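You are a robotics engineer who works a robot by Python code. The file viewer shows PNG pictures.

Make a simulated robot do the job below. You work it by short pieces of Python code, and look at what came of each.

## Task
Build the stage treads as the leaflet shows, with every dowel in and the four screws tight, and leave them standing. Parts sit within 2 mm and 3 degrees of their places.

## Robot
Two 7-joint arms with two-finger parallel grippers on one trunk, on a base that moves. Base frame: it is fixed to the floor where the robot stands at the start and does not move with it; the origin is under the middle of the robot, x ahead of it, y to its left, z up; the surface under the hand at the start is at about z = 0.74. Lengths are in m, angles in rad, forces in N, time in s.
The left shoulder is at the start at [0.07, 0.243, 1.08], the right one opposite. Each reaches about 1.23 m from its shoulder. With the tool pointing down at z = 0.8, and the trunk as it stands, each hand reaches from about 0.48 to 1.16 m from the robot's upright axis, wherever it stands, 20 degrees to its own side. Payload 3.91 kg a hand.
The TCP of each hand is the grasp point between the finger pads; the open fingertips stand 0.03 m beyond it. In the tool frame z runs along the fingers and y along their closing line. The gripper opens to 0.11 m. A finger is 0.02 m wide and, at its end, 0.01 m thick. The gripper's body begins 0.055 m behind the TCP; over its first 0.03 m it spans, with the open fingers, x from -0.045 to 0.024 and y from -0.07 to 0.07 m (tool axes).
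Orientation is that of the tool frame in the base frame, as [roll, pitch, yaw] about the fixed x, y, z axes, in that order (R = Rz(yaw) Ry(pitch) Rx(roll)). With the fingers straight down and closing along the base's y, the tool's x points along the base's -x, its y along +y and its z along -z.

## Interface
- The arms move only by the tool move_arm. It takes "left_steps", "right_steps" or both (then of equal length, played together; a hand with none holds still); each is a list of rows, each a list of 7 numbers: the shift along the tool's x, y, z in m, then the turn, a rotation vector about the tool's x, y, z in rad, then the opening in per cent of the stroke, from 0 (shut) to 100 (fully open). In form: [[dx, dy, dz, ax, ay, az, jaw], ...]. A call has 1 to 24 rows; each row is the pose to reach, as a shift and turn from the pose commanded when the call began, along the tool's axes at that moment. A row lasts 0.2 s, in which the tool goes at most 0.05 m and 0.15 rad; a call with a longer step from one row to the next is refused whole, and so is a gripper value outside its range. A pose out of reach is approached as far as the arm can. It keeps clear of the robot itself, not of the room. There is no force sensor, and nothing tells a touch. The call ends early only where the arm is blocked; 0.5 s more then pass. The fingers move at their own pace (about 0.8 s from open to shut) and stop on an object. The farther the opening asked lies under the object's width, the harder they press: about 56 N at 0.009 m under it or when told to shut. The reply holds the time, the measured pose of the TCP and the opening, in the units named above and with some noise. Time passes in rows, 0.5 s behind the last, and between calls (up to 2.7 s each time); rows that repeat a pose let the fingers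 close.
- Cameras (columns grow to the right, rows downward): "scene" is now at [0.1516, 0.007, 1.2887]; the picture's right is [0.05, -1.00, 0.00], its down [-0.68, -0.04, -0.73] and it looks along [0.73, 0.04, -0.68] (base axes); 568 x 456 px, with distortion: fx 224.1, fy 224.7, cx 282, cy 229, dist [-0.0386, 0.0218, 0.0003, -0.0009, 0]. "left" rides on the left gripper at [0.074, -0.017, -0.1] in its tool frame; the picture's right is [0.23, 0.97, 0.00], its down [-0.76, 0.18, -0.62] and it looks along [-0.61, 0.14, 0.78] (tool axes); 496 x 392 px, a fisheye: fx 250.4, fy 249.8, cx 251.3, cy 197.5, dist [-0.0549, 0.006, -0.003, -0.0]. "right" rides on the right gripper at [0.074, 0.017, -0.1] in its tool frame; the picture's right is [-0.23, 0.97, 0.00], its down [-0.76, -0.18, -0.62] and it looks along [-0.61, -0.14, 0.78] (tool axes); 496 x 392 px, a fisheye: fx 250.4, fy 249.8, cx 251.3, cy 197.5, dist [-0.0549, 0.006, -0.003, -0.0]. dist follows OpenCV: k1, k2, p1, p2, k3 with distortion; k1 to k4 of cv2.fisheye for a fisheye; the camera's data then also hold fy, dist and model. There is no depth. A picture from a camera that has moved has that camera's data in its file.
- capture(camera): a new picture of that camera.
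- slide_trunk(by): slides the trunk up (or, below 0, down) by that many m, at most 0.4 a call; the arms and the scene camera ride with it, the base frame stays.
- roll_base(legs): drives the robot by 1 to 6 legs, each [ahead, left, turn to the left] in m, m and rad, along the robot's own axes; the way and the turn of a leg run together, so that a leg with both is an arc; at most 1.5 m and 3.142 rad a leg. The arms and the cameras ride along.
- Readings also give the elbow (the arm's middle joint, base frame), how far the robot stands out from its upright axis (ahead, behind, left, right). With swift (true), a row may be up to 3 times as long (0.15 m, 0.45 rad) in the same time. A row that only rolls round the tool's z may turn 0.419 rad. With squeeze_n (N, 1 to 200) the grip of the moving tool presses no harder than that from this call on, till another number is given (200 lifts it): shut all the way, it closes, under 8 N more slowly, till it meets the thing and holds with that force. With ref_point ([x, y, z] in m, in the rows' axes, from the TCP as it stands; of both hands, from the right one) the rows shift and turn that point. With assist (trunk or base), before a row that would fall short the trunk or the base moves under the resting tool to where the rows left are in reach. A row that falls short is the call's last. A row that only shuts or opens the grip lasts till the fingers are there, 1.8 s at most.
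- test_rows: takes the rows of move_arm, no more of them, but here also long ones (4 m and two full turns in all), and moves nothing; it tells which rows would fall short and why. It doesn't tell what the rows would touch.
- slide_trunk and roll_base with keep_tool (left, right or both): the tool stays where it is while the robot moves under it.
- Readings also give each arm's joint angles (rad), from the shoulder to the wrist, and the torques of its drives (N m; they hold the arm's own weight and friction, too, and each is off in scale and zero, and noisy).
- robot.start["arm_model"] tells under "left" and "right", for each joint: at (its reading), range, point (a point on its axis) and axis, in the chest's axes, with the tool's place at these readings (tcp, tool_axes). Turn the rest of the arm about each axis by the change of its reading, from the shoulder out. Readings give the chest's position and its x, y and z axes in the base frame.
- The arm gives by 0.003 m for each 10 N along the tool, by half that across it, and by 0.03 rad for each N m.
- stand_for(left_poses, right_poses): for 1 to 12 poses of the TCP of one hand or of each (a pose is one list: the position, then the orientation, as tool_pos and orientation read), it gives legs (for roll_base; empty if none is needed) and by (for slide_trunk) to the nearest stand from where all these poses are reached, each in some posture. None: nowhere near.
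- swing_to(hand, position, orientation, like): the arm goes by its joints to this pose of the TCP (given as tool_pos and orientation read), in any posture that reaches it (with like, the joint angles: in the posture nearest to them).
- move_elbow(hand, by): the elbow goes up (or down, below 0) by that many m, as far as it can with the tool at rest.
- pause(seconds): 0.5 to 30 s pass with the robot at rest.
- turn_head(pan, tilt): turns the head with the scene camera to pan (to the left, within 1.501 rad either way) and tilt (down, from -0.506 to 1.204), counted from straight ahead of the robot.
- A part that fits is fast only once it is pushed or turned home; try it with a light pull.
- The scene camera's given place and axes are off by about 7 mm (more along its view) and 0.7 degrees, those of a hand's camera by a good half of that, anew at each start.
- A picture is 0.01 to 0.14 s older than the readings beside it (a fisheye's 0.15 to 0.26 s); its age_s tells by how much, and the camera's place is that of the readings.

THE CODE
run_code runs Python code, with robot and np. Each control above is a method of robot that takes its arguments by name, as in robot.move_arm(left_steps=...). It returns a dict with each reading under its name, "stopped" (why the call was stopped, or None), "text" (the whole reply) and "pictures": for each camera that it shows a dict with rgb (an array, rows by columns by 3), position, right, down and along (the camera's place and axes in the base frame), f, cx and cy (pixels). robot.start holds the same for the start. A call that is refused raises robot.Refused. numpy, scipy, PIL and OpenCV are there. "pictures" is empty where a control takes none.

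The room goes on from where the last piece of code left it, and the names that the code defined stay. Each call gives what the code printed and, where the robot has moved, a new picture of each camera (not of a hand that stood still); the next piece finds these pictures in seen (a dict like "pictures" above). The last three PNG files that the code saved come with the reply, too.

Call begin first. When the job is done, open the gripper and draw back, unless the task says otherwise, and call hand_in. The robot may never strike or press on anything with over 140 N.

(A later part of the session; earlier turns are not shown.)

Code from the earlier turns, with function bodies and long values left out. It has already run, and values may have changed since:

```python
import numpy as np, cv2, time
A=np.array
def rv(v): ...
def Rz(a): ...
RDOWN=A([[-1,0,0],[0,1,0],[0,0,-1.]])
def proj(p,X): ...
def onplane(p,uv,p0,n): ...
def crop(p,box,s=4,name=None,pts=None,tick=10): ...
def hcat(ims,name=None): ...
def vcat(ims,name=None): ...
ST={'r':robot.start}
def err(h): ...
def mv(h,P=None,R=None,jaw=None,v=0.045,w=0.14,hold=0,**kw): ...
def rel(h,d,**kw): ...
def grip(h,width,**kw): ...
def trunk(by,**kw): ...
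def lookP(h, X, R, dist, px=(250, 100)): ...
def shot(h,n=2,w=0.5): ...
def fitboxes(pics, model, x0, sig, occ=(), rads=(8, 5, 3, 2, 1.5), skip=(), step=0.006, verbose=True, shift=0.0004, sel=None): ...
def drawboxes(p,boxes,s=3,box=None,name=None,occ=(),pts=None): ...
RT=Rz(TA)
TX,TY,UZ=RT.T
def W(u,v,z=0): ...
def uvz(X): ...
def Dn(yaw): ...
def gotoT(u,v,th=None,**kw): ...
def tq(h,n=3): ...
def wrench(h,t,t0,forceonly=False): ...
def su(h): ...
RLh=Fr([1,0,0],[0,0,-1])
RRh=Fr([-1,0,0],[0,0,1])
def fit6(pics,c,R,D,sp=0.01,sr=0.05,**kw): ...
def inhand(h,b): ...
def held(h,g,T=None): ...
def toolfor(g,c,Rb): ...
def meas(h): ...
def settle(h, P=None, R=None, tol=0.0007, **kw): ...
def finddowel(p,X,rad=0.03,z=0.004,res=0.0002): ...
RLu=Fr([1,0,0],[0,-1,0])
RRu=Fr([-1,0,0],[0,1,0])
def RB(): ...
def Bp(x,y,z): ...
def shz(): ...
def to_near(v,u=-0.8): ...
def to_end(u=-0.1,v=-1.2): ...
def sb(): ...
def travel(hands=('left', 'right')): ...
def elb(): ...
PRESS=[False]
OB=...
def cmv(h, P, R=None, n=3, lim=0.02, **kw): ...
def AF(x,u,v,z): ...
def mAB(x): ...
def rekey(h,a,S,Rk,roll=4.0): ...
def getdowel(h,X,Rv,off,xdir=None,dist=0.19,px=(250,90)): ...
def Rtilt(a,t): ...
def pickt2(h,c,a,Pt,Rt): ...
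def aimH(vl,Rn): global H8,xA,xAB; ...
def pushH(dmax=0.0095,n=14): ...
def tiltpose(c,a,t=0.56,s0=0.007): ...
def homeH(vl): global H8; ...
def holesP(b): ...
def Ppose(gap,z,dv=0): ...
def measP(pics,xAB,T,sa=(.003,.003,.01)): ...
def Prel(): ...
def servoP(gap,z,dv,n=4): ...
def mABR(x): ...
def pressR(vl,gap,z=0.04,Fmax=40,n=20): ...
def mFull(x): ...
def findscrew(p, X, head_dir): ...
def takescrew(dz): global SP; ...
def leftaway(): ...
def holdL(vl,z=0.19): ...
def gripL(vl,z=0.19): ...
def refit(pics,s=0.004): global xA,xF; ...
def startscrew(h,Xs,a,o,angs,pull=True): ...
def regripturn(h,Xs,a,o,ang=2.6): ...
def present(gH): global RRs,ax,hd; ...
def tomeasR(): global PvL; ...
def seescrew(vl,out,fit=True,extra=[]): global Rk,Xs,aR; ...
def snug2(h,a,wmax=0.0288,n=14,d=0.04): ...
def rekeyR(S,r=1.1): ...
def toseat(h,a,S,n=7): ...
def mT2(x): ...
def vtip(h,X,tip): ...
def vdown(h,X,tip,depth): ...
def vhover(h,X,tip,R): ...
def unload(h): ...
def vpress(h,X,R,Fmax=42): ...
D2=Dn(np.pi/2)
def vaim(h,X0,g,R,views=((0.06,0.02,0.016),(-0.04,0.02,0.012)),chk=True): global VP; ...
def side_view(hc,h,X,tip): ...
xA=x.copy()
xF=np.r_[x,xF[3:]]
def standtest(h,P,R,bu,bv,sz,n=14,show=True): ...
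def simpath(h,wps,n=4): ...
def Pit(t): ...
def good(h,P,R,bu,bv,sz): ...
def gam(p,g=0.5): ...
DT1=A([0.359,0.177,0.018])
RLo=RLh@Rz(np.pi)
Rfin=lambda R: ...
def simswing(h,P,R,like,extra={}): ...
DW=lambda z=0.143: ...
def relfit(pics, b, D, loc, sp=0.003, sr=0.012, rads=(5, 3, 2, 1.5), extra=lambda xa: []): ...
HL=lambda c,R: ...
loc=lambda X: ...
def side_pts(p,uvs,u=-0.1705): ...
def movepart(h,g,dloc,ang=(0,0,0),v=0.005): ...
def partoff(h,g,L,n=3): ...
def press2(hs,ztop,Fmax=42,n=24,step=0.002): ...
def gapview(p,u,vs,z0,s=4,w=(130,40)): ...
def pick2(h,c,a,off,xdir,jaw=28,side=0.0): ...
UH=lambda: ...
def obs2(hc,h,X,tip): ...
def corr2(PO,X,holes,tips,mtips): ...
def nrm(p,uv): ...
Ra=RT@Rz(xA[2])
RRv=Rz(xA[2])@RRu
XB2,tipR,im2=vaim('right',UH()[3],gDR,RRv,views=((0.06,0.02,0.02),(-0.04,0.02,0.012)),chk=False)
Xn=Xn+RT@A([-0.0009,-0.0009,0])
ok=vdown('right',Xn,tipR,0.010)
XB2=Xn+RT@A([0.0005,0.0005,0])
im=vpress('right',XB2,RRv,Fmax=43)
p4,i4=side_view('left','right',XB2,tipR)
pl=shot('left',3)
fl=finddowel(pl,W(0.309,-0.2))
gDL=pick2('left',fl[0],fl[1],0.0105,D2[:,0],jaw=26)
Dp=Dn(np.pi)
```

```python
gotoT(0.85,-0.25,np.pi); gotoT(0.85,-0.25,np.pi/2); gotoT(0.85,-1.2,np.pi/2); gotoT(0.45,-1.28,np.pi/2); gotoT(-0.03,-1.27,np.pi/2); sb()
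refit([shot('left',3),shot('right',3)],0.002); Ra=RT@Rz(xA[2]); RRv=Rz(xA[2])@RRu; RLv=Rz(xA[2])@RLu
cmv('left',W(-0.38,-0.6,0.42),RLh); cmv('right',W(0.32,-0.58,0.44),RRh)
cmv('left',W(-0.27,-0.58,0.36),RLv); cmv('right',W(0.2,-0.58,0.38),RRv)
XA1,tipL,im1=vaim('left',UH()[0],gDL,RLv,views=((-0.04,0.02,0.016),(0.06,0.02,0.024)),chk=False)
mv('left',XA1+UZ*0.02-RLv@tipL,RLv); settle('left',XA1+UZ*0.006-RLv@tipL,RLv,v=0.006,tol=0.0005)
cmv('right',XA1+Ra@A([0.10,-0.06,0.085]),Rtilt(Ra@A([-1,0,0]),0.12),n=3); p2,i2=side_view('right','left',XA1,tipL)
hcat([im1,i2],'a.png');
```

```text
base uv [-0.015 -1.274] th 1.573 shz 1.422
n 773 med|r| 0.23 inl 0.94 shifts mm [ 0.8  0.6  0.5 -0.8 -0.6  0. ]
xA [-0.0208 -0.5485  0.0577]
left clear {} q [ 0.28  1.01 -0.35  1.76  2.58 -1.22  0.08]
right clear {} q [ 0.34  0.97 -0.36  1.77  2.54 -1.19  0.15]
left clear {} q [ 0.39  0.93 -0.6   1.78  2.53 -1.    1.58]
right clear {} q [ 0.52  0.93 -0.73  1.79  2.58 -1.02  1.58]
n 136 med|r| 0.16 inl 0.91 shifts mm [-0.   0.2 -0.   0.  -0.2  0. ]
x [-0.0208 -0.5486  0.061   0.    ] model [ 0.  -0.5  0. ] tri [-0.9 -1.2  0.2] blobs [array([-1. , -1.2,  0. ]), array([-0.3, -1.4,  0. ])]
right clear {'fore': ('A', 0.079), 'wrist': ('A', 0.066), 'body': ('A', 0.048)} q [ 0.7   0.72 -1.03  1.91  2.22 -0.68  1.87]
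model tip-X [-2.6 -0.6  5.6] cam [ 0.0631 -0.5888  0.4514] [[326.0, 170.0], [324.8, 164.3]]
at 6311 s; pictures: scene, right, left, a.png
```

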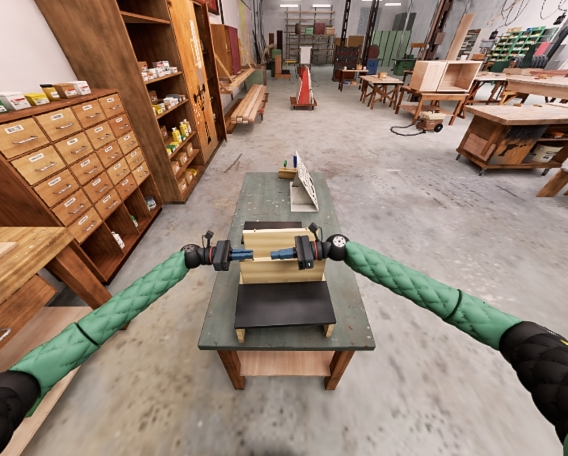

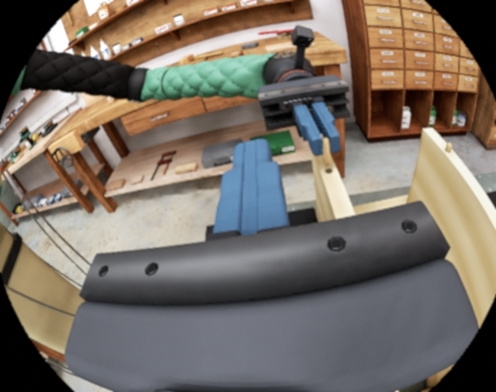

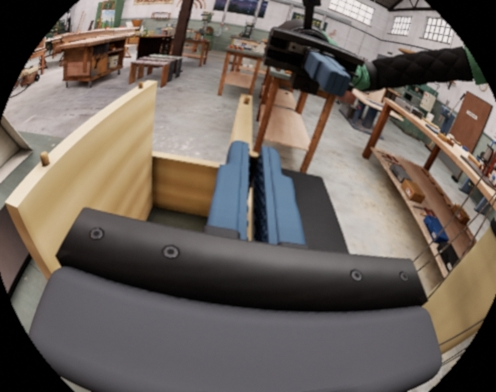

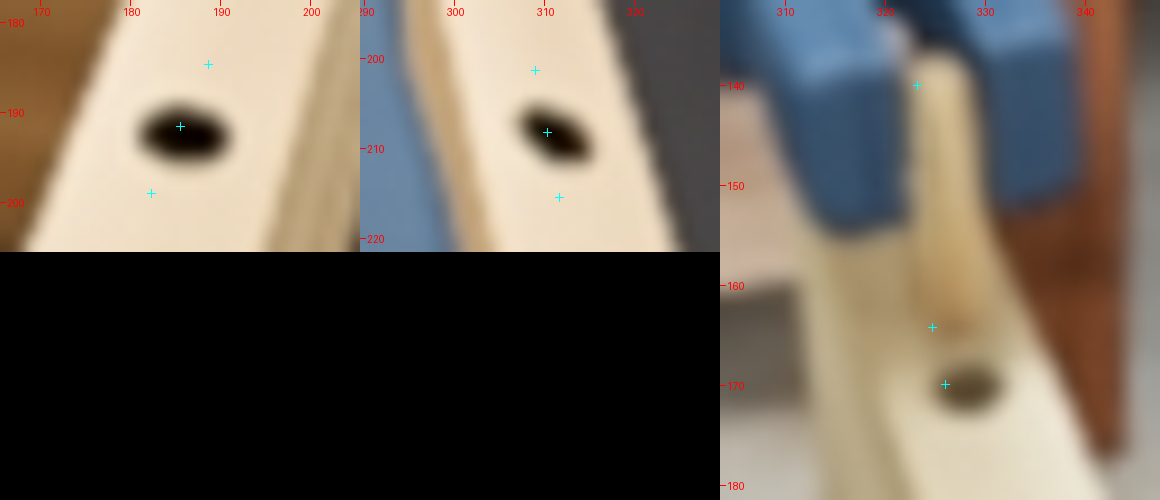

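```python
XA1=XA1+RT@A([0.0004,0.0004,-0.0005])
settle('left',XA1+UZ*0.004-RLv@tipL,RLv,v=0.004,tol=0.0005)
ok=vdown('left',XA1,tipL,0.0095); print(ok); unload('left')
if ok:
    im=vpress('left',XA1,RLv,Fmax=42); PRESS[0]=False; p4,i4=side_view('right','left',XA1,tipL); hcat([im,i4],'a.png')
else:
    p4,i4=side_view('right','left',XA1,tipL); i4.save('a.png')
```

```text
[ 1.  -0.4  1. ] F-2 | [-0.8  0.1 -0. ] F-2 | [-0.2  0.4 -2.2] F-2 | [ 0.4  0.4 -3.5] F-1 | [ 0.4  0.8 -5. ] F2 | [ 1.5  1.5 -6.6] F-3 | [ 0.8  0.8 -6.9] F2 | [ 0.9 -0.1 -8. ] F6 | [  0.4   1.2 -11.1] F4
True
24.9 F3 | 23.0 F9 | 22.6 F14 | 21.1 F17 | 19.1 F23 | 17.5 F28 | 15.8 F31 | 15.4 F36 | 12.6 F41 | 11.4 F44 [ 0.7  1.5 11.4]
model tip-X [-41.2 -42.2   2.7] cam [ 0.0626 -0.5895  0.4512] [[327.0, 170.4], [283.6, 150.9]]
at 6351 s; pictures: scene, left, a.png
```

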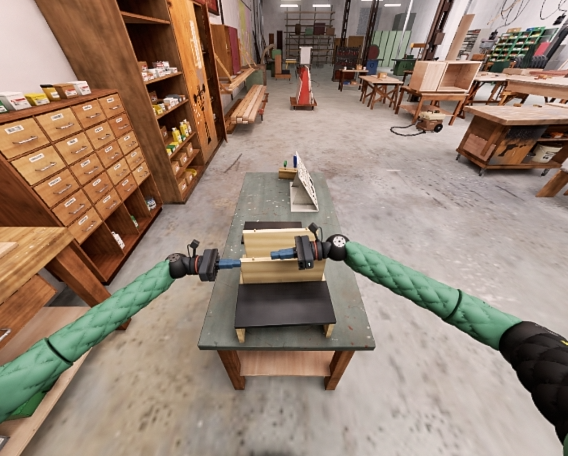

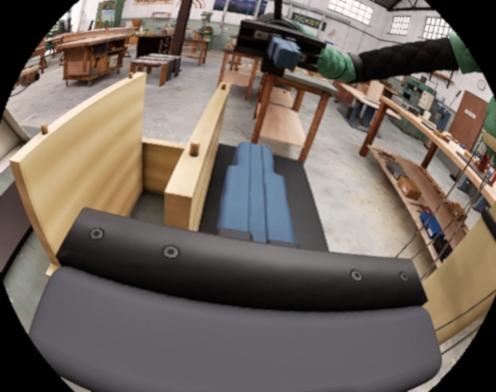

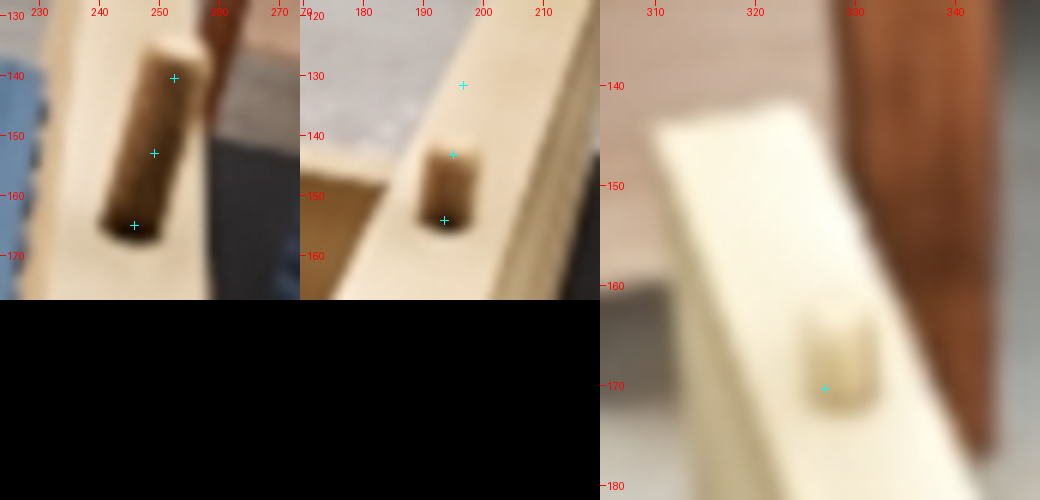

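```python
def repress(h,X,R,Fmax=46):
    z=R[:,2]; ey=Ra[:,1]; u=A([-0.01,-0.0004,0.019]); mv(h,X+UZ*0.025-z*0.015-R@u,R,jaw=0); settle(h,X+UZ*0.014-R@u,R,v=0.01); t0=tq(h,2); PRESS[0]=True; log=[]
    for i in range(22):
        rel(h,-UZ*(0.003 if i<5 else 0.0012),v=0.004,hold=1); F=wrench(h,tq(h,1),t0,True)[:3]; d=vtip(h,X,u); log.append('%.1f F%.0f'%(d[2],F[2]))
        if F[2]>Fmax or (err(h)[0]@UZ)>22: break
    print(' | '.join(log),d.round(1)); unload(h); rel(h,UZ*0.012,v=0.006); mv(h,X+UZ*0.02-z*0.05-ey*0.04-R@u,R)
repress('left',XA1,RLv,47); q=shot('left',3)
crop(q,np.r_[proj(q,XA1+UZ*0.01)[0]-25,proj(q,XA1+UZ*0.01)[0]+25],8,pts=proj(q,[XA1+UZ*s for s in (0,0.01,0.02)])).save('a.png')
```

```text
12.5 F4 | 11.5 F14 | 11.0 F19 | 10.1 F30 | 10.4 F42 | 10.2 F41 | 9.6 F46 | 9.5 F46 | 9.2 F54 [0.6 2.  9.2]
at 6368 s; pictures: scene, left, a.png
```

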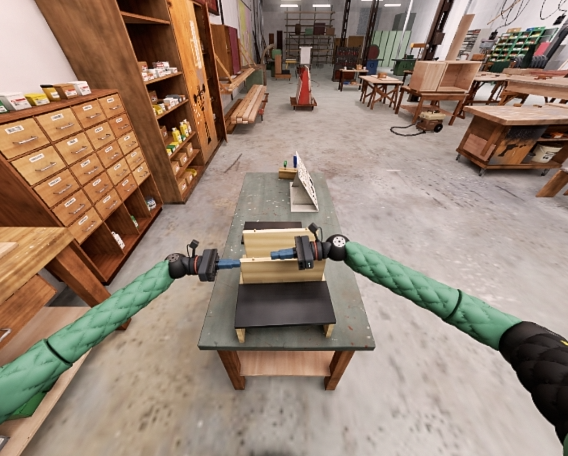

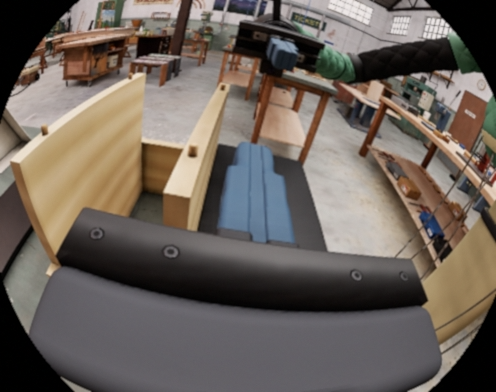

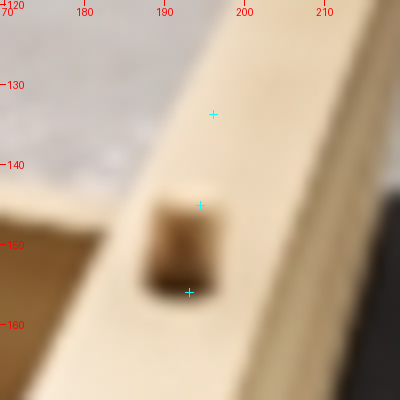

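```python
cmv('left',W(-0.3,-0.62,0.4),RLu); cmv('left',W(-0.38,-0.6,0.44),RLh); cmv('left',W(-0.34,-0.64,0.46),D2)
cmv('right',W(0.05,-0.6,0.42),RRu,n=2); cmv('right',W(0.27,-0.6,0.42),RRu); cmv('right',W(0.32,-0.6,0.44),RRh); cmv('right',W(0.27,-0.64,0.46),D2)
travel(); to_near(0.08); trunk(1.476-shz()); sb()
cmv('right',W(-0.16,-0.08,0.25),Dn(0)); a1=shot('right',3); cmv('right',W(0.05,-0.08,0.22),Dn(0)); a2=shot('right',3); a3=shot('left',3)
DT2=A([0.359,0.191,0.018])
x=fitboxes([a1,a2,a3],lambda x:[(W(x[0],x[1],0.009),RT@Rz(x[2]),A([x[3],x[4],0.018]))],[-0.0807,-0.0844,0,0.359,0.191],[.01,.01,.05,.003,.003]); print(x); x2=x
OB['T2']=(W(x[0],x[1],0.009),RT@Rz(x[2]),DT2)
simpath('right',[(W(0.125,-0.085,0.12),Dn(0)),(W(0.125,-0.085,0.036),Dn(0)),(W(0.03,-0.085,0.036),Dn(0)),(W(-0.08,-0.085,0.036),Dn(0))])
simpath('right',[(W(0.125,-0.085,0.12),Dn(0)),(W(0.125,-0.085,0.036),Dn(0))])
```

```text
left clear {} q [ 0.32  1.01 -0.51  1.87  2.57 -1.05  1.61]
left clear {} q [ 0.22  0.8  -0.09  1.79  2.36 -1.36  0.3 ]
left clear {} q [ 0.89  1.03 -0.82  2.15  1.36 -1.87  0.96]
right clear {} q [ 0.6   0.81 -0.84  1.95  2.38 -0.72  1.79]
right clear {} q [ 0.36  1.   -0.5   1.85  2.57 -1.07  1.65]
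right clear {} q [ 0.21  0.78 -0.09  1.82  2.33 -1.33  0.32]
right clear {} q [ 0.92  0.98 -0.85  2.17  1.36 -1.88  1.03]
base uv [-0.807  0.084] th 0.006 shz 1.475
right clear {} q [ 0.76  0.76 -1.15  1.96  0.98 -1.61  1.07]
right clear {} q [ 0.92  0.53 -1.14  1.41  1.01 -1.53  0.77]
n 449 med|r| 0.13 inl 0.95 shifts mm [ 0.   0.2  0.1  0.1 -0.2  0.1 -0.1 -0.1 -0. ]
[-0.0825 -0.084   0.0013  0.3645  0.1923]
[ 0.94  0.34 -1.17  0.94  1.   -1.35  0.54] e 0.0000 ('fore', ('B', 0.127)) elb [-0.3  -0.31  0.44]
[ 0.9   0.24 -1.18  0.71  0.99 -1.22  0.45] e 0.0000 ('body', ('T2', 0.073)) elb [-0.3  -0.26  0.42]
[ 0.79  0.43 -1.2   1.12  0.93 -1.28  0.66] e 0.0000 ('body', ('T2', 0.073)) elb [-0.36 -0.35  0.39]
[ 0.69  0.57 -1.22  1.44  0.87 -1.31  0.84] e 0.0000 ('body', ('T2', 0.073)) elb [-0.42 -0.42  0.38]
[ 0.94  0.34 -1.17  0.94  1.   -1.35  0.54] e 0.0000 ('fore', ('B', 0.127)) elb [-0.3  -0.31  0.44]
[ 0.9   0.24 -1.18  0.71  0.99 -1.22  0.45] e 0.0000 ('body', ('T2', 0.073)) elb [-0.3  -0.26  0.42]
at 6423 s; pictures: scene, right, left
```

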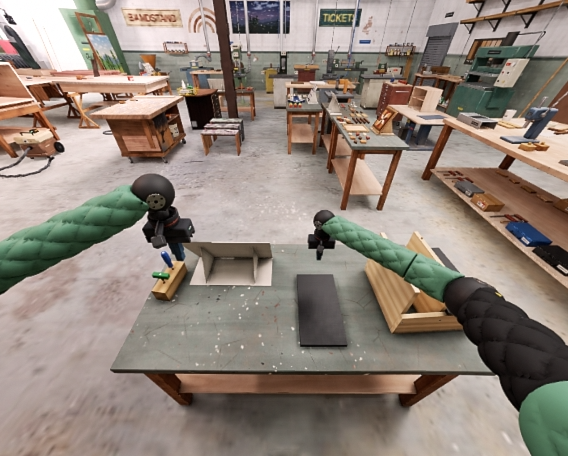

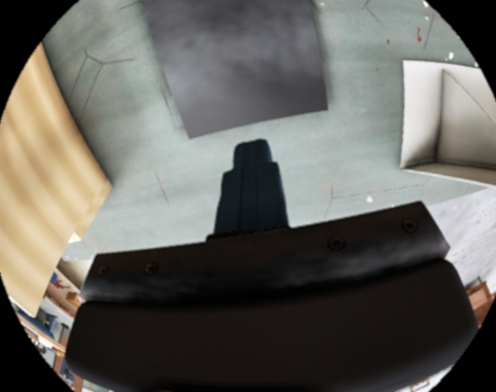

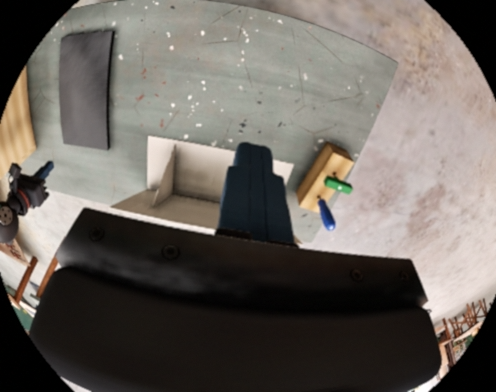

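```python
ob2=OB.pop('T2')
cmv('right',W(0.125,-0.085,0.12),Dn(0),jaw=90); settle('right',W(0.122,-0.085,0.05)); mv('right',W(0.122,-0.085,0.0365),v=0.005)
cmv('right',W(0.09,-0.085,0.0365),n=1,v=0.006); cmv('right',W(-0.081,-0.04,0.0365),n=4,v=0.008); su('right'); rel('right',TX*0.012,v=0.008); rel('right',UZ*0.12)
cmv('right',W(-0.3,-0.05,0.22),Dn(0),jaw=0); a1=shot('right',3); a2=shot('left',3)
x=fitboxes([a1,a2],lambda x:[(W(x[0],x[1],0.009),RT@Rz(x[2]),A([x[3],x[4],0.018]))],[-0.27,-0.05,0,0.359,0.191],[.01,.02,.1,.002,.002]); print(x); x2=x
OB['T2']=(W(x[0],x[1],0.009),RT@Rz(x[2]),DT2); drawboxes(a1,[OB['T2']],2,name='a.png');
```

```text
right clear {} q [ 0.93  0.36 -1.15  1.    0.98 -1.37  0.57]
right clear {} q [ 0.86  0.35 -1.19  0.94  0.96 -1.26  0.56]
right clear {} q [ 0.7   0.52 -1.23  1.45  0.84 -1.34  0.89]
right uvz [-0.0805 -0.043   0.0377] err mm [ 0.5 -3.   1.2] deg [-0.26  0.06  0.12] w 0.0988 q [ 0.7   0.52 -1.23  1.45  0.84 -1.34  0.89]
right clear {} q [ 0.62  0.8  -1.22  2.19  0.84 -1.61  1.26]
n 220 med|r| 0.15 inl 0.99 shifts mm [-0.   0.5  0.1  0.  -0.5  0.3]
[-0.2685 -0.0468  0.0015  0.3593  0.1926]
at 6446 s; pictures: scene, right, a.png
```

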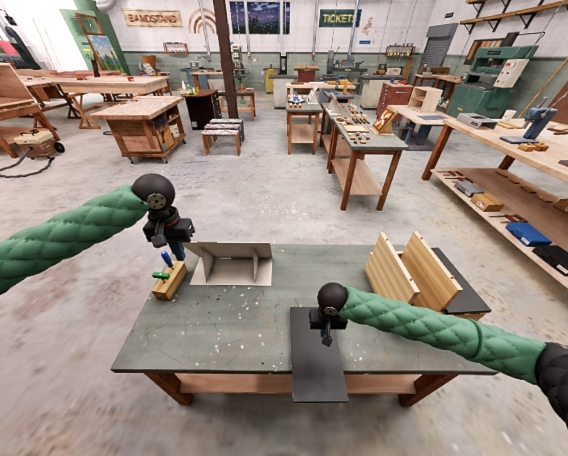

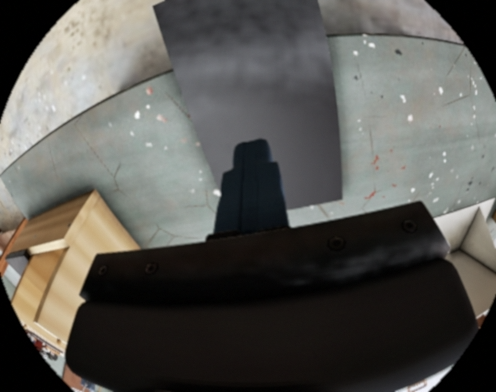

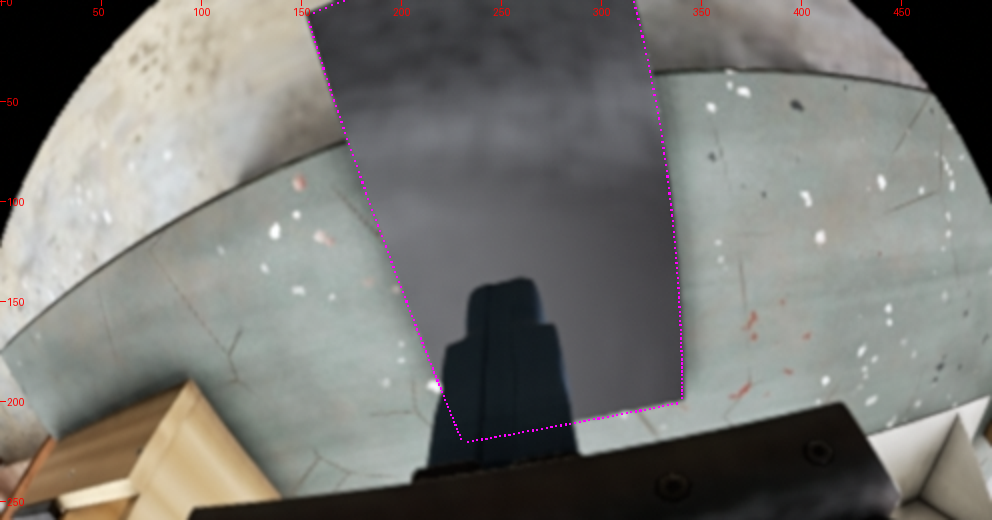

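```python
mv('right',Bp(0.6,-0.3,0.45),RB()@RDOWN); mv('left',Bp(0.6,0.3,0.45),RB()@RDOWN); trunk(1.32-shz(),keep_tool='both')
gotoT(-0.8,0.33,0); gotoT(-1.13,0.33,0); sb()
cmv('right',W(-0.48,-0.047,0.3),Dn(0),jaw=100); trunk(1.22-shz(),keep_tool='both')
cmv('right',W(-0.49,-0.047,0.2),Pit(0.7)); cmv('right',W(-0.51,-0.047,0.1),Pit(np.pi/2)); cmv('right',W(-0.51,-0.047,-0.04),Pit(np.pi/2))
U=[]
for P in (W(-0.49,-0.047,-0.045),W(-0.48,-0.12,-0.035),W(-0.48,0.03,-0.035)):
    cmv('right',P,n=1); U.append(shot('right',6))
vcat([drawboxes(gam(p),[OB['T2']],3,box=(100,100,400,240)) for p in U],'a.png');
```

```text
base uv [-1.13   0.328] th -0.002 shz 1.322
right clear {} q [ 1.    1.17 -1.07  2.08  1.36 -1.64  0.85]
right clear {} q [ 0.81  1.35 -1.06  2.34  0.67 -1.14  1.12]
right clear {} q [ 0.35  1.26 -1.12  2.21 -0.95 -1.05  2.  ]
right clear {'upper': ('bench', 0.07)} q [ 0.3   1.11 -1.2   1.96 -1.17 -1.05  2.16]
right clear {'upper': ('bench', 0.074)} q [ 0.31  1.09 -1.18  1.92 -1.16 -1.02  2.16]
right clear {'upper': ('bench', 0.077)} q [ 0.32  1.18 -1.17  1.88 -1.19 -0.97  2.3 ]
right clear {'upper': ('bench', 0.078)} q [ 0.34  0.98 -1.19  1.96 -1.09 -1.06  2.  ]
at 6477 s; pictures: scene, right, left, a.png
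```

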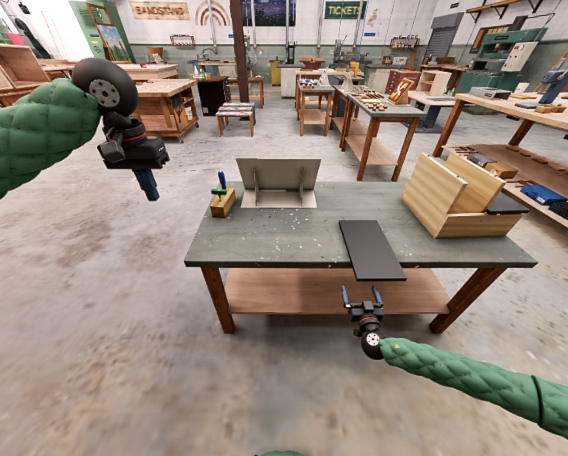

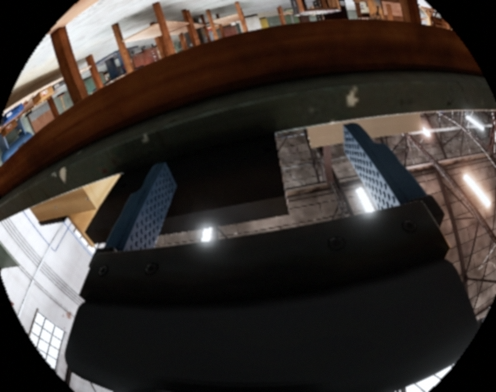

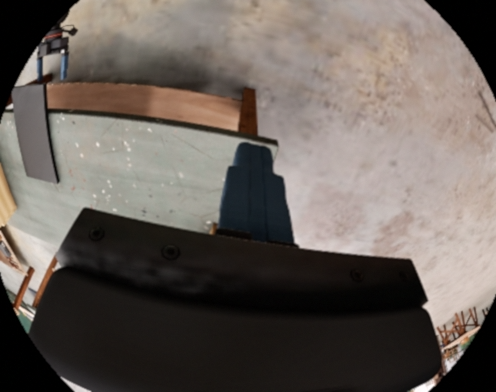

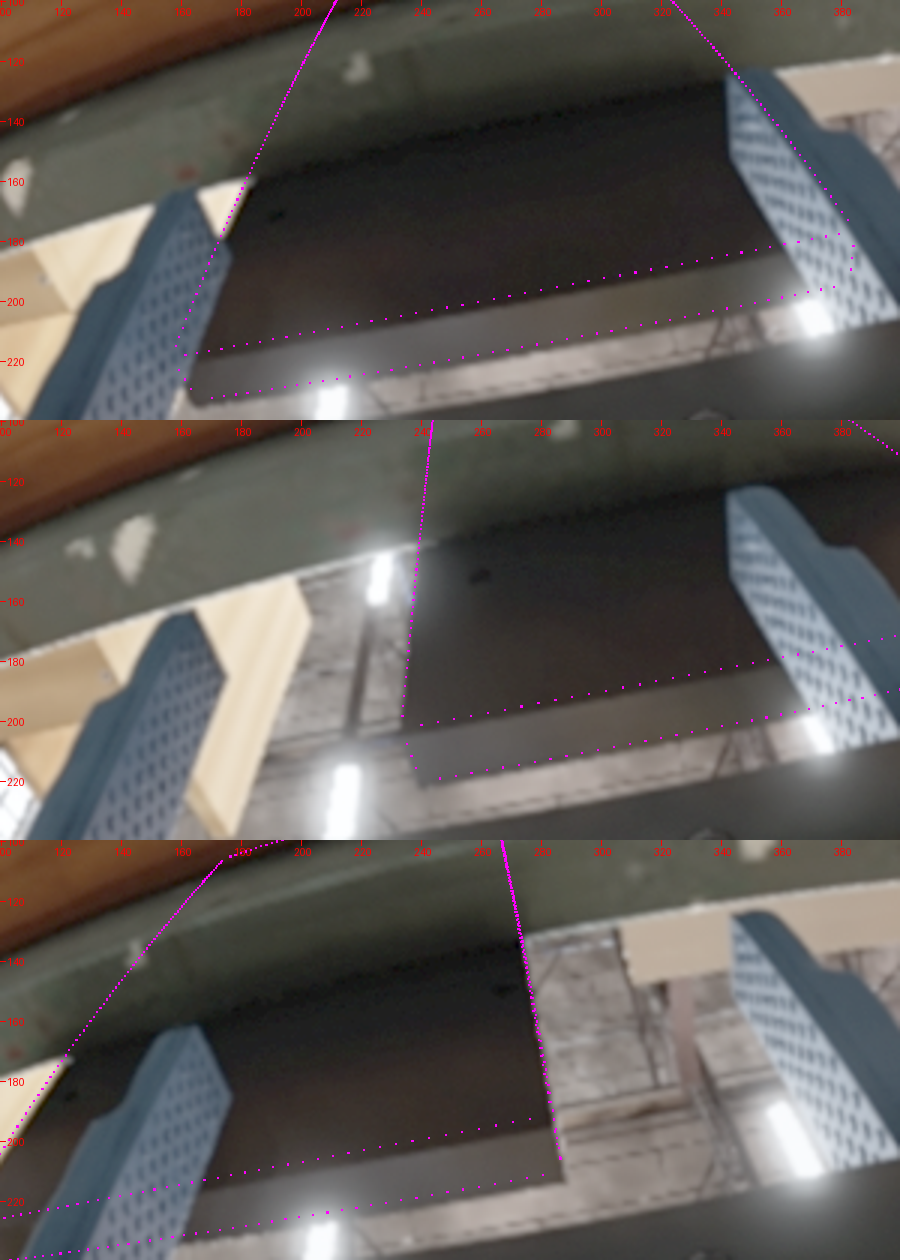

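```python
for nm,p,uv in (('Ha',U[0],(191.5,171.3)),('Ha',U[1],(259.3,151.8)),('Ha',U[2],(123,185)),('Hb',U[2],(267,149.3)),('e-',U[1],(235,180)),('c-',U[1],(233.3,203.5)),('e-',U[0],(180,168)),('e+',U[2],(276,150)),('c+',U[2],(283.5,194.3))):
    print(nm,uvz(onplane(p,uv,W(0,0,0),UZ)).round(4))
elb()
```

```text
Ha [[-0.3816 -0.1223  0.    ]]
Ha [[-0.3808 -0.1218  0.    ]]
Ha [[-0.3836 -0.1202  0.    ]]
Hb [[-0.3824  0.0403  0.    ]]
e- [[-0.4195 -0.1428  0.    ]]
c- [[-0.449  -0.1425  0.    ]]
e- [[-0.3682 -0.1393  0.    ]]
e+ [[-0.3871  0.0483  0.    ]]
c+ [[-0.4515  0.0482  0.    ]]
elbows [-0.77  1.03  0.43] [-0.94 -0.34  0.18] [0.678, 0.27, 0.79, 0.764]
at 6477 s; pictures: none, as the robot has not moved
```

```python
cmv('right',W(-0.52,-0.047,-0.03),Pit(np.pi/2),n=1); cmv('right',W(-0.53,-0.08,0.05),Pit(np.pi/2),n=2); cmv('right',W(-0.5,-0.13,0.18),Pit(1.1)); cmv('right',W(-0.42,-0.25,0.32),Pit(0.2))
gotoT(-1.14,0.2,0); sb(); elb()
cmv('left',W(-0.46,0.2,0.3),Dn(0),jaw=55); cmv('left',W(-0.49,0.1,0.2),Pit(0.8)); cmv('left',W(-0.5,-0.04,0.12),Pit(np.pi/2)); cmv('left',W(-0.5,-0.047,0.09),RLo); l1=shot('left',3)
cmv('left',W(-0.5,-0.047,0.0105),RLo,n=1); l2=shot('left',3)
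cmv('right',W(-0.33,-0.24,0.22),Dn(0.5)); r1=shot('right',3)
x=fitboxes([l1,l2,r1],lambda x:[(W(x[0],x[1],0.009+x[3]),RT@Rz(x[2]),A([x[4],x[5],0.018]))],[-0.269,-0.047,0,0,0.359,0.191],[.004,.004,.02,.001,.002,.002],rads=(5,3,2,1.5)); print(x)
bT=(W(x[0],x[1],0.009),RT@Rz(x[2]),DT2); OB['T2']=bT; su('left')
vcat([drawboxes(p,[bT],2) for p in (l2,r1)],'a.png');
```

```text
right clear {'upper': ('bench', 0.068)} q [ 0.28  1.13 -1.18  2.   -1.16 -1.06  2.14]
right clear {'upper': ('bench', 0.077)} q [ 0.3   1.28 -1.15  2.14 -1.07 -1.05  2.13]
right clear {} q [ 0.53  1.54 -1.02  2.31 -0.04 -0.77  1.58]
right clear {} q [ 0.94  1.34 -0.79  1.86  1.4  -1.57  0.45]
base uv [-1.139  0.199] th 0.001 shz 1.225
elbows [-0.78  0.9   0.43] [-0.93 -0.56  0.42] [0.741, 0.27, 0.789, 0.852]
left clear {} q [ 1.41  0.52 -1.37  1.95  1.47 -1.73  1.4 ]
left clear {} q [ 1.36  0.35 -1.69  2.12  0.52 -1.69  1.77]
left clear {} q [ 1.31 -0.02 -2.07  1.79 -0.24 -1.94  2.  ]
left clear {} q [ 1.35 -0.09 -2.17  1.74 -0.14 -1.94  0.55]
left clear {} q [ 1.13 -0.04 -2.09  1.61 -0.39 -1.86  0.45]
right clear {} q [ 1.01  0.97 -0.92  1.66  1.27 -1.76  0.07]
n 481 med|r| 0.27 inl 0.85 shifts mm [-0.1 -0.2 -0.3  0.1 -0.   0.2 -0.   0.2  0.1]
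[-0.271  -0.0472  0.0019  0.      0.3589  0.19  ]
left uvz [-0.4989 -0.0494  0.0115] err mm [ 1.1 -2.4  1. ] deg [-0.    0.13  0.1 ] w 0.0607 q [ 1.13 -0.04 -2.09  1.61 -0.39 -1.86  0.44]
at 6508 s; pictures: scene, right, left, a.png
```

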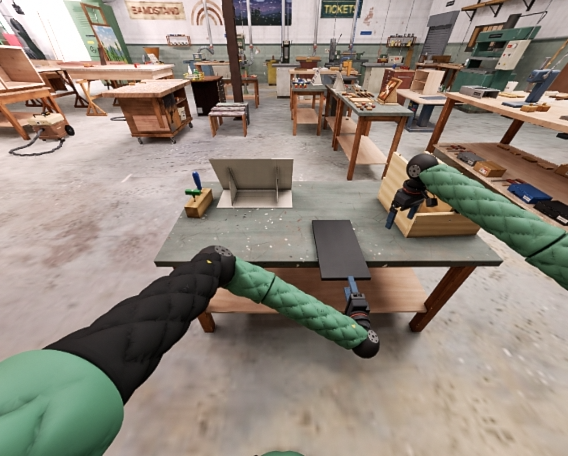

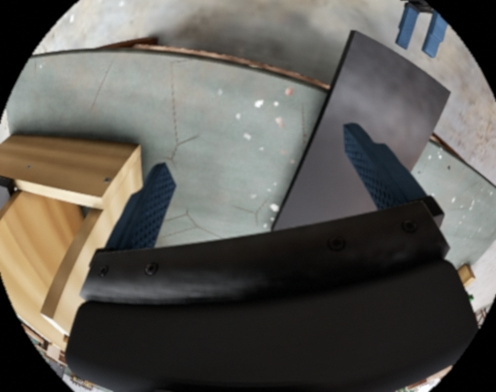

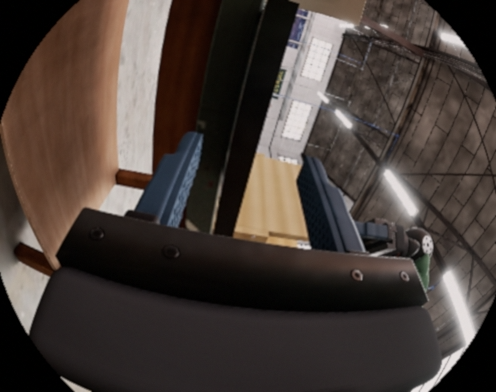

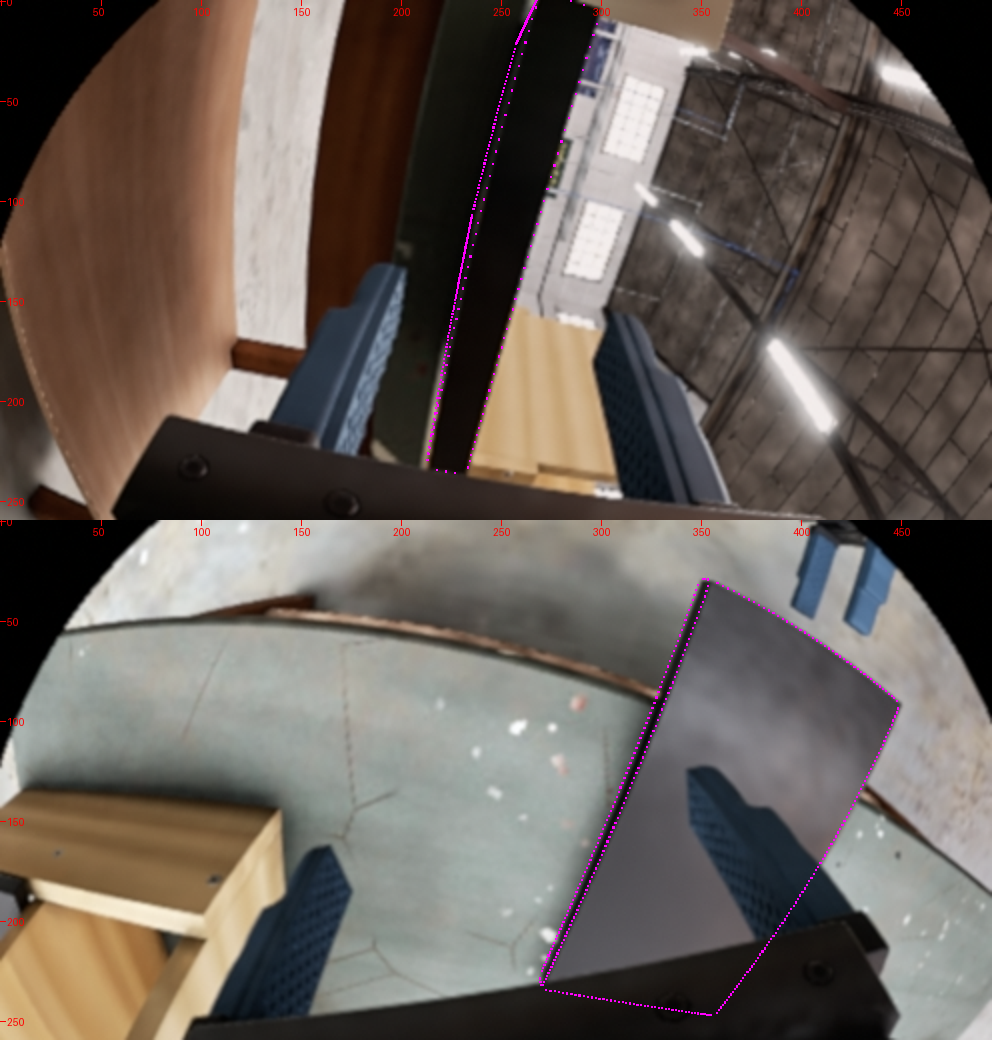

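```python
cmv('right',W(-0.33,-0.3,0.38),Dn(0.4),n=1)
settle('left',W(-0.48,-0.0475,0.0105),RLo); mv('left',W(-0.4345,-0.0475,0.0105),v=0.015); su('left')
grip('left',0); su('left'); assert 0.015<ST['r']['left_gripper_width']<0.02
gT=inhand('left',bT); OB.pop('T2')
rel('left',UZ*0.02,v=0.005); rel('left',UZ*0.06,v=0.01); su('left')
e1=shot('right',3); e2=shot('left',3)
b=fit6([e1,e2],*held('left',gT),sp=0.003,sr=0.02); print(inhand('left',b),gT)
cmv('left',W(-0.47,0.02,0.25),RLo,v=0.02)
P,R=toolfor(gT,W(-0.38,0.2,0.3),RT@Rz(-0.8)); cmv('left',P,R,v=0.025,w=0.08); su('left')
trunk(1.42-shz()); mv('right',Bp(0.62,-0.33,0.52),RB()@RDOWN); elb()
```

```text
right clear {} q [ 1.31  1.04 -1.03  1.62  1.44 -1.88  0.11]
left uvz [-0.4344 -0.0467  0.0115] err mm [0.1 0.8 1. ] deg [-0.34 -0.33 -0.02] w 0.0607 q [ 1.14 -0.02 -2.05  1.52 -0.39 -1.74  0.47]
left uvz [-0.4344 -0.0466  0.0115] err mm [0.1 0.9 1. ] deg [-0.11  0.07  0.04] w 0.0175 q [ 1.14 -0.02 -2.05  1.52 -0.38 -1.74  0.46]
left uvz [-0.4335 -0.0457  0.0916] err mm [1.  1.8 1.1] deg [-0.06 -0.05 -0.02] w 0.0175 q [ 1.23  0.01 -2.    1.65 -0.33 -1.78  0.38]
n 289 med|r| 0.22 inl 0.87 shifts mm [-0.   0.   0.   0.  -0.  -0.1]
fit6 uvz [-0.2706 -0.0466  0.0884] d mm [ 0.4  0.6 -0.6] deg [0.64 0.84 0.47]
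(array([ 0.0009, -0.0021,  0.1639]), array([[ 0.0102,  0.9999, -0.0112],
       [-0.0145,  0.0113,  0.9998],
       [ 0.9998, -0.01  ,  0.0146]]), array([0.359, 0.191, 0.018])) (array([ 0.0003, -0.0015,  0.1635]), array([[ 0.0019,  1.    , -0.    ],
       [ 0.    ,  0.    ,  1.    ],
       [ 1.    , -0.0019,  0.    ]]), array([0.359, 0.191, 0.018]))
left clear {} q [ 1.4   0.16 -1.9   2.01 -0.24 -1.91  0.25]
left clear {} q [ 1.75  1.03 -2.22  2.35 -0.88 -0.68  0.68]
left uvz [-0.4929  0.3203  0.2958] err mm [ 0.9  3.1 -5.7] deg [ 0.73 -0.33  0.04] w 0.0175 q [ 1.75  1.03 -2.22  2.35 -0.88 -0.68  0.68]
elbows [-0.77  0.89  0.72] [-0.83 -0.52  0.61] [0.677, 0.27, 0.779, 0.814]
at 6534 s; pictures: scene, right, left
```

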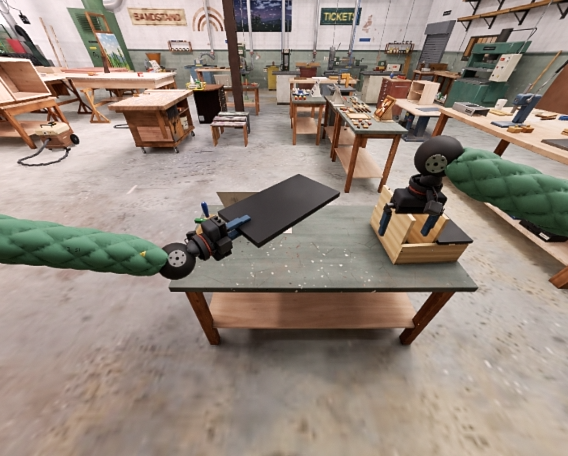

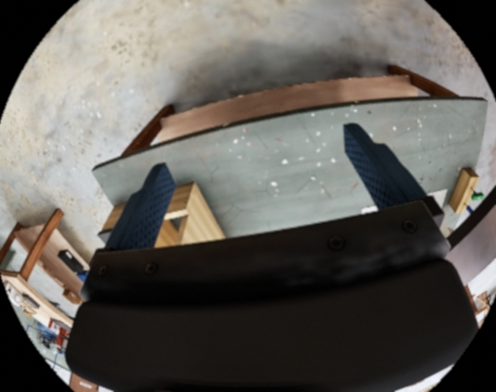

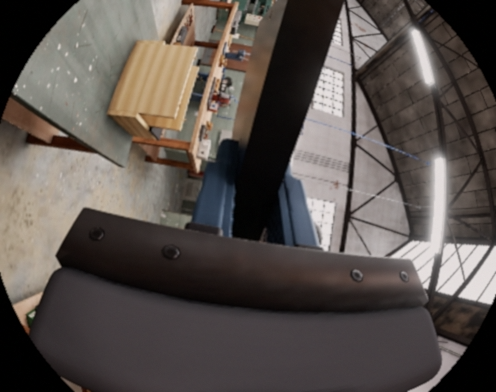

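```python
gT=(A([0.0006,-0.0018,0.1637]),inhand('left',held('left',gT))[1],DT2); gT=(gT[0],Rz(0)@(gT[1]@rv(A([0.005,0.008,0.004]))),DT2)
gotoT(-0.8,0.2,0); to_end(-0.03,-1.25); sb(); su('left'); elb()
refit([shot('right',3)],0.002); Ra=RT@Rz(xA[2])
LU=A([0,0.171-0.0955,0.291])
wps=[toolfor(gT,AF(xA,-0.03,0.05,0.5),Ra@Rz(0.4)),toolfor(gT,AF(xA,0,LU[1],0.45),Ra),toolfor(gT,AF(xA,*LU),Ra)]
simpath('left',wps)
```

```text
base uv [-0.031 -1.247] th 1.567 shz 1.416
left uvz [-0.1481 -0.6072  0.4918] err mm [0. 0. 0.] deg [0. 0. 0.] w 0.0175 q [ 1.76  1.03 -2.25  2.35 -0.92 -0.7   0.73]
elbows [-0.72 -0.87  0.71] [ 0.69 -0.94  0.61] [0.673, 0.27, 0.78, 0.814]
n 416 med|r| 0.22 inl 0.91 shifts mm [ 0.  -0.   0.3]
xA [-0.0204 -0.5489  0.0577]
[ 1.76  1.13 -2.18  2.15 -1.94 -0.42  1.75] e 0.0000 ('body', ('A', 0.164)) elb [-0.75 -0.92  0.7 ]
[ 1.82  0.82 -2.39  1.74 -2.42 -0.92  2.28] e 0.0000 ('body', ('A', 0.114)) elb [-0.65 -0.79  0.75]
[ 1.57  0.73 -2.37  1.56 -2.41 -1.01  2.13] e 0.0000 ('body', ('A', 0.061)) elb [-0.61 -0.75  0.65]
at 6561 s; pictures: scene, right, left
```

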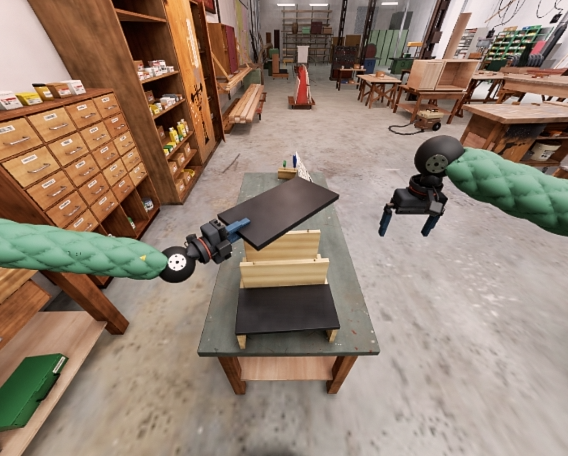

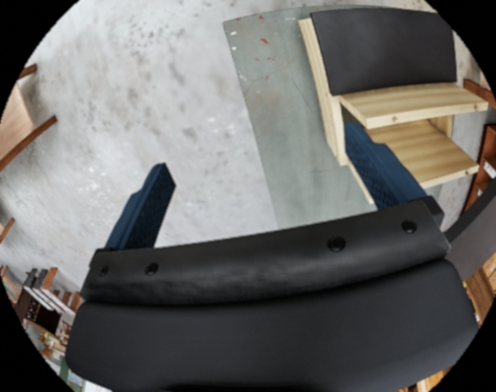

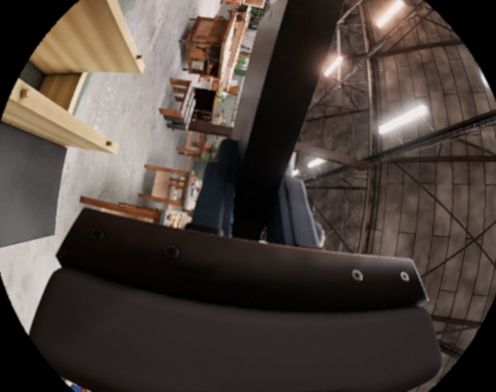

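```python
cmv('right',W(0.36,-0.62,0.45),D2,n=2)
cmv('left',*wps[0],v=0.02,w=0.07); cmv('left',*wps[1],v=0.02,w=0.07)
P,R=toolfor(gT,AF(xA,0,LU[1],0.331),Ra); cmv('left',P,R,v=0.012); settle('left',P,R); su('left')
OB['T']=held('left',gT); RS_=Rz(xA[2])@Pit(1.57); RS2=Rz(np.pi)@RS_
cmv('right',AF(xA,0.33,0.0,0.4),Rz(np.pi-0.6)@Pit(0.4),jaw=100); cmv('right',AF(xA,0.31,0.02,0.36),Rz(np.pi-0.5)@Pit(1.0)); cmv('right',AF(xA,0.28,0.04,0.32),Rz(np.pi-0.3)@Pit(1.57)); cmv('right',AF(xA,0.235,0.075,0.30),RS2); s1=shot('right',5)
DU_=lambda z=0.292:[AF(xA,s*0.109,y,z) for s in (-1,1) for y in (0,0.162)]
HU=lambda c,R:[c+R@[s*0.109,y,-0.009] for s in (-1,1) for y in (-0.0955+0.0203,0.0955-0.009)]
b=held('left',gT,meas('left'))
vcat([drawboxes(gam(s1),mFull(xF)+[b],3,box=(100,40,400,220),pts=A(HU(*b[:2])+DU_())),crop(gam(s1),(100,40,400,220),3)],'a.png');
```

```text
right clear {} q [ 1.11  1.22 -1.11  2.12  1.45 -1.67  0.85]
left clear {} q [ 1.84  1.14 -2.22  2.19 -1.88 -0.41  1.72]
left clear {} q [ 1.87  0.85 -2.38  1.78 -2.43 -0.89  2.3 ]
left clear {'body': ('A', 0.063)} q [ 1.66  0.79 -2.36  1.66 -2.43 -0.95  2.17]
left uvz [-0.1891 -0.4808  0.3304] err mm [-0.9  1.8 -1.1] deg [ 0.05  0.19 -0.29] w 0.0175 q [ 1.67  0.79 -2.36  1.66 -2.44 -0.95  2.18]
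right clear {} q [ 1.13  1.17 -1.19  2.    1.48 -1.22 -0.19]
right clear {} q [ 0.86  1.21 -1.08  1.94  1.88 -0.61 -0.74]
right clear {} q [ 0.39  0.9  -0.56  1.7   2.52 -0.83 -1.56]
right clear {} q [ 0.6   0.75 -0.7   1.46  2.48 -1.24 -1.57]
at 6591 s; pictures: scene, right, left, a.png
```

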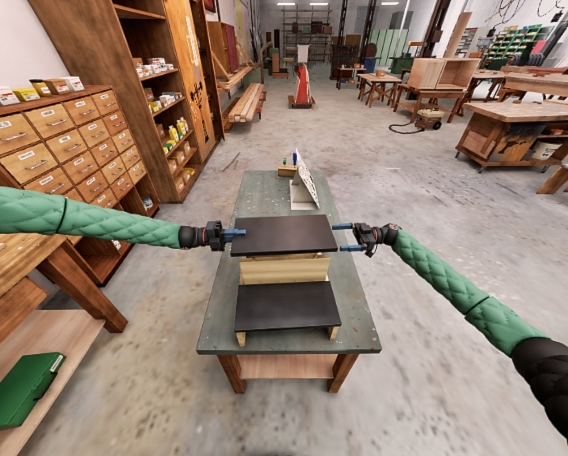

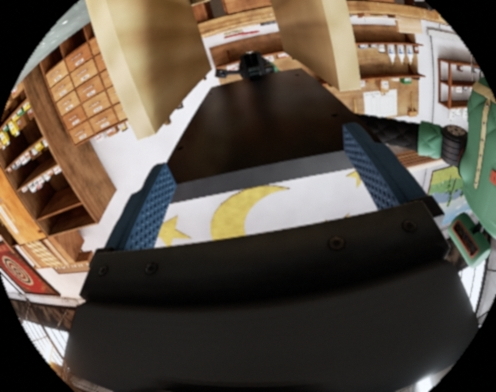

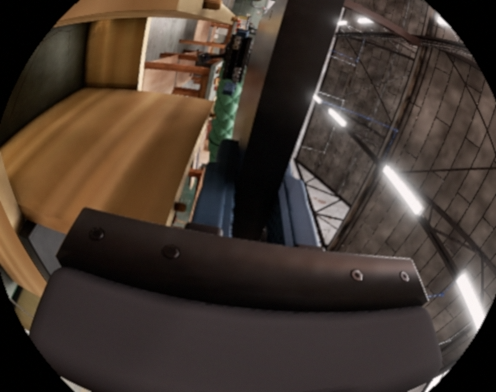

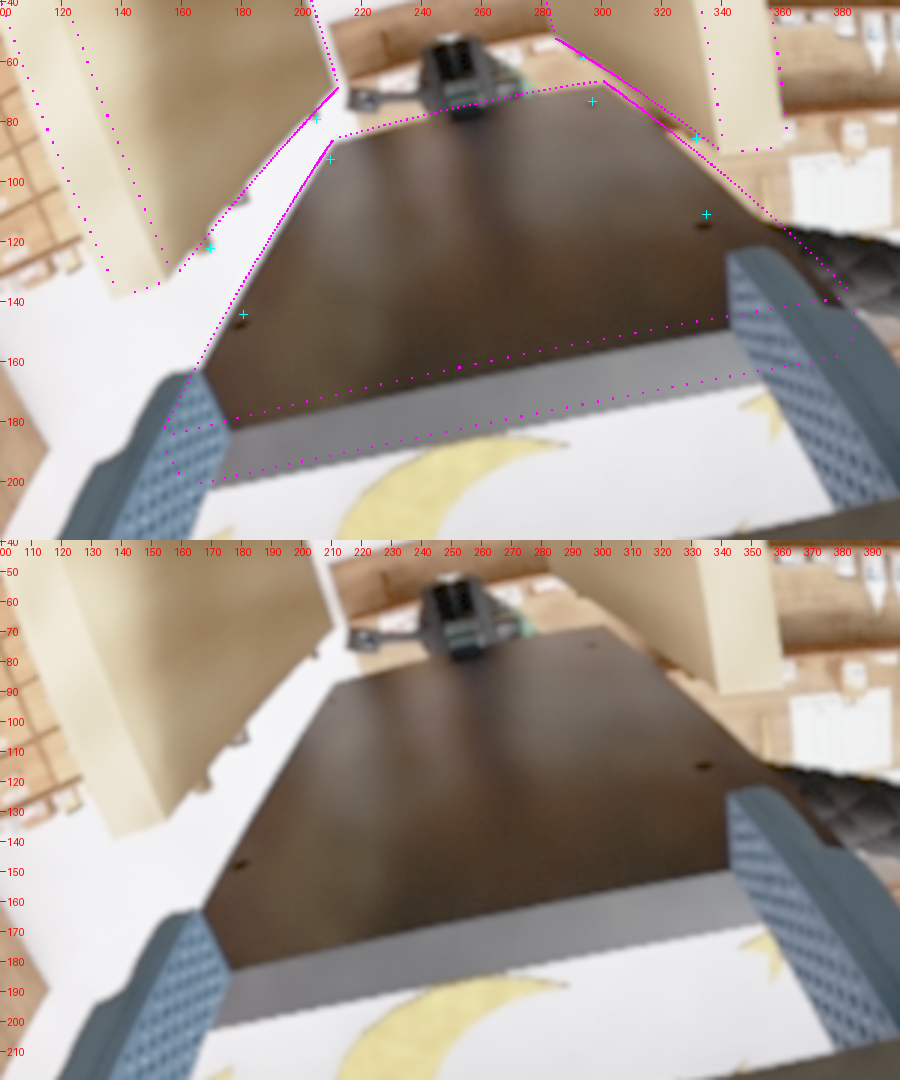

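```python
cmv('right',AF(xA,0.245,0.075,0.355),RS2,n=1); s3=shot('right',5)
cmv('right',AF(xA,0.26,-0.02,0.33),Rz(xA[2]+np.pi-0.4)@Pit(1.57),n=2); cmv('right',AF(xA,0.19,-0.085,0.32),Rz(xA[2]+np.pi-0.85)@Pit(1.57),n=3); s2=shot('right',5)
x,bs,d,a=relfit([gam(s1),gam(s2),gam(s3)],held('left',gT,meas('left')),DT2,LU,extra=lambda xa:[(AF(xa,0,-0.0995,0.142),RT@Rz(xa[2]),DT1)])
print(partoff('left',gT,LU))
vcat([drawboxes(gam(p),bs,3,box=(100,10,400,200),pts=A(HU(*bs[-1][:2])+DU_())) for p in (s2,s3)],'a.png');
```

```text
right clear {} q [ 0.63  0.79 -0.68  1.52  2.5  -1.22 -1.5 ]
right clear {} q [ 0.24  0.94 -0.47  1.88  2.46 -0.72 -1.52]
right clear {} q [ 0.11  1.   -0.61  2.2   2.26  0.05 -1.42]
n 1290 med|r| 0.26 inl 0.83 shifts mm [ 0.2  0.2 -0.1 -0.3 -0.1  0.1  0.1  0.  -0.5]
xA [-0.0198 -0.5469  0.0566] tread off mm [-2.8 -1.  40.8] deg [ 0.09 -0.22  0.15]
(array([-1.5086, -0.9638, 39.941 ]), array([-0.0036,  0.1455, -0.1583]))
at 6599 s; pictures: scene, right, a.png
```

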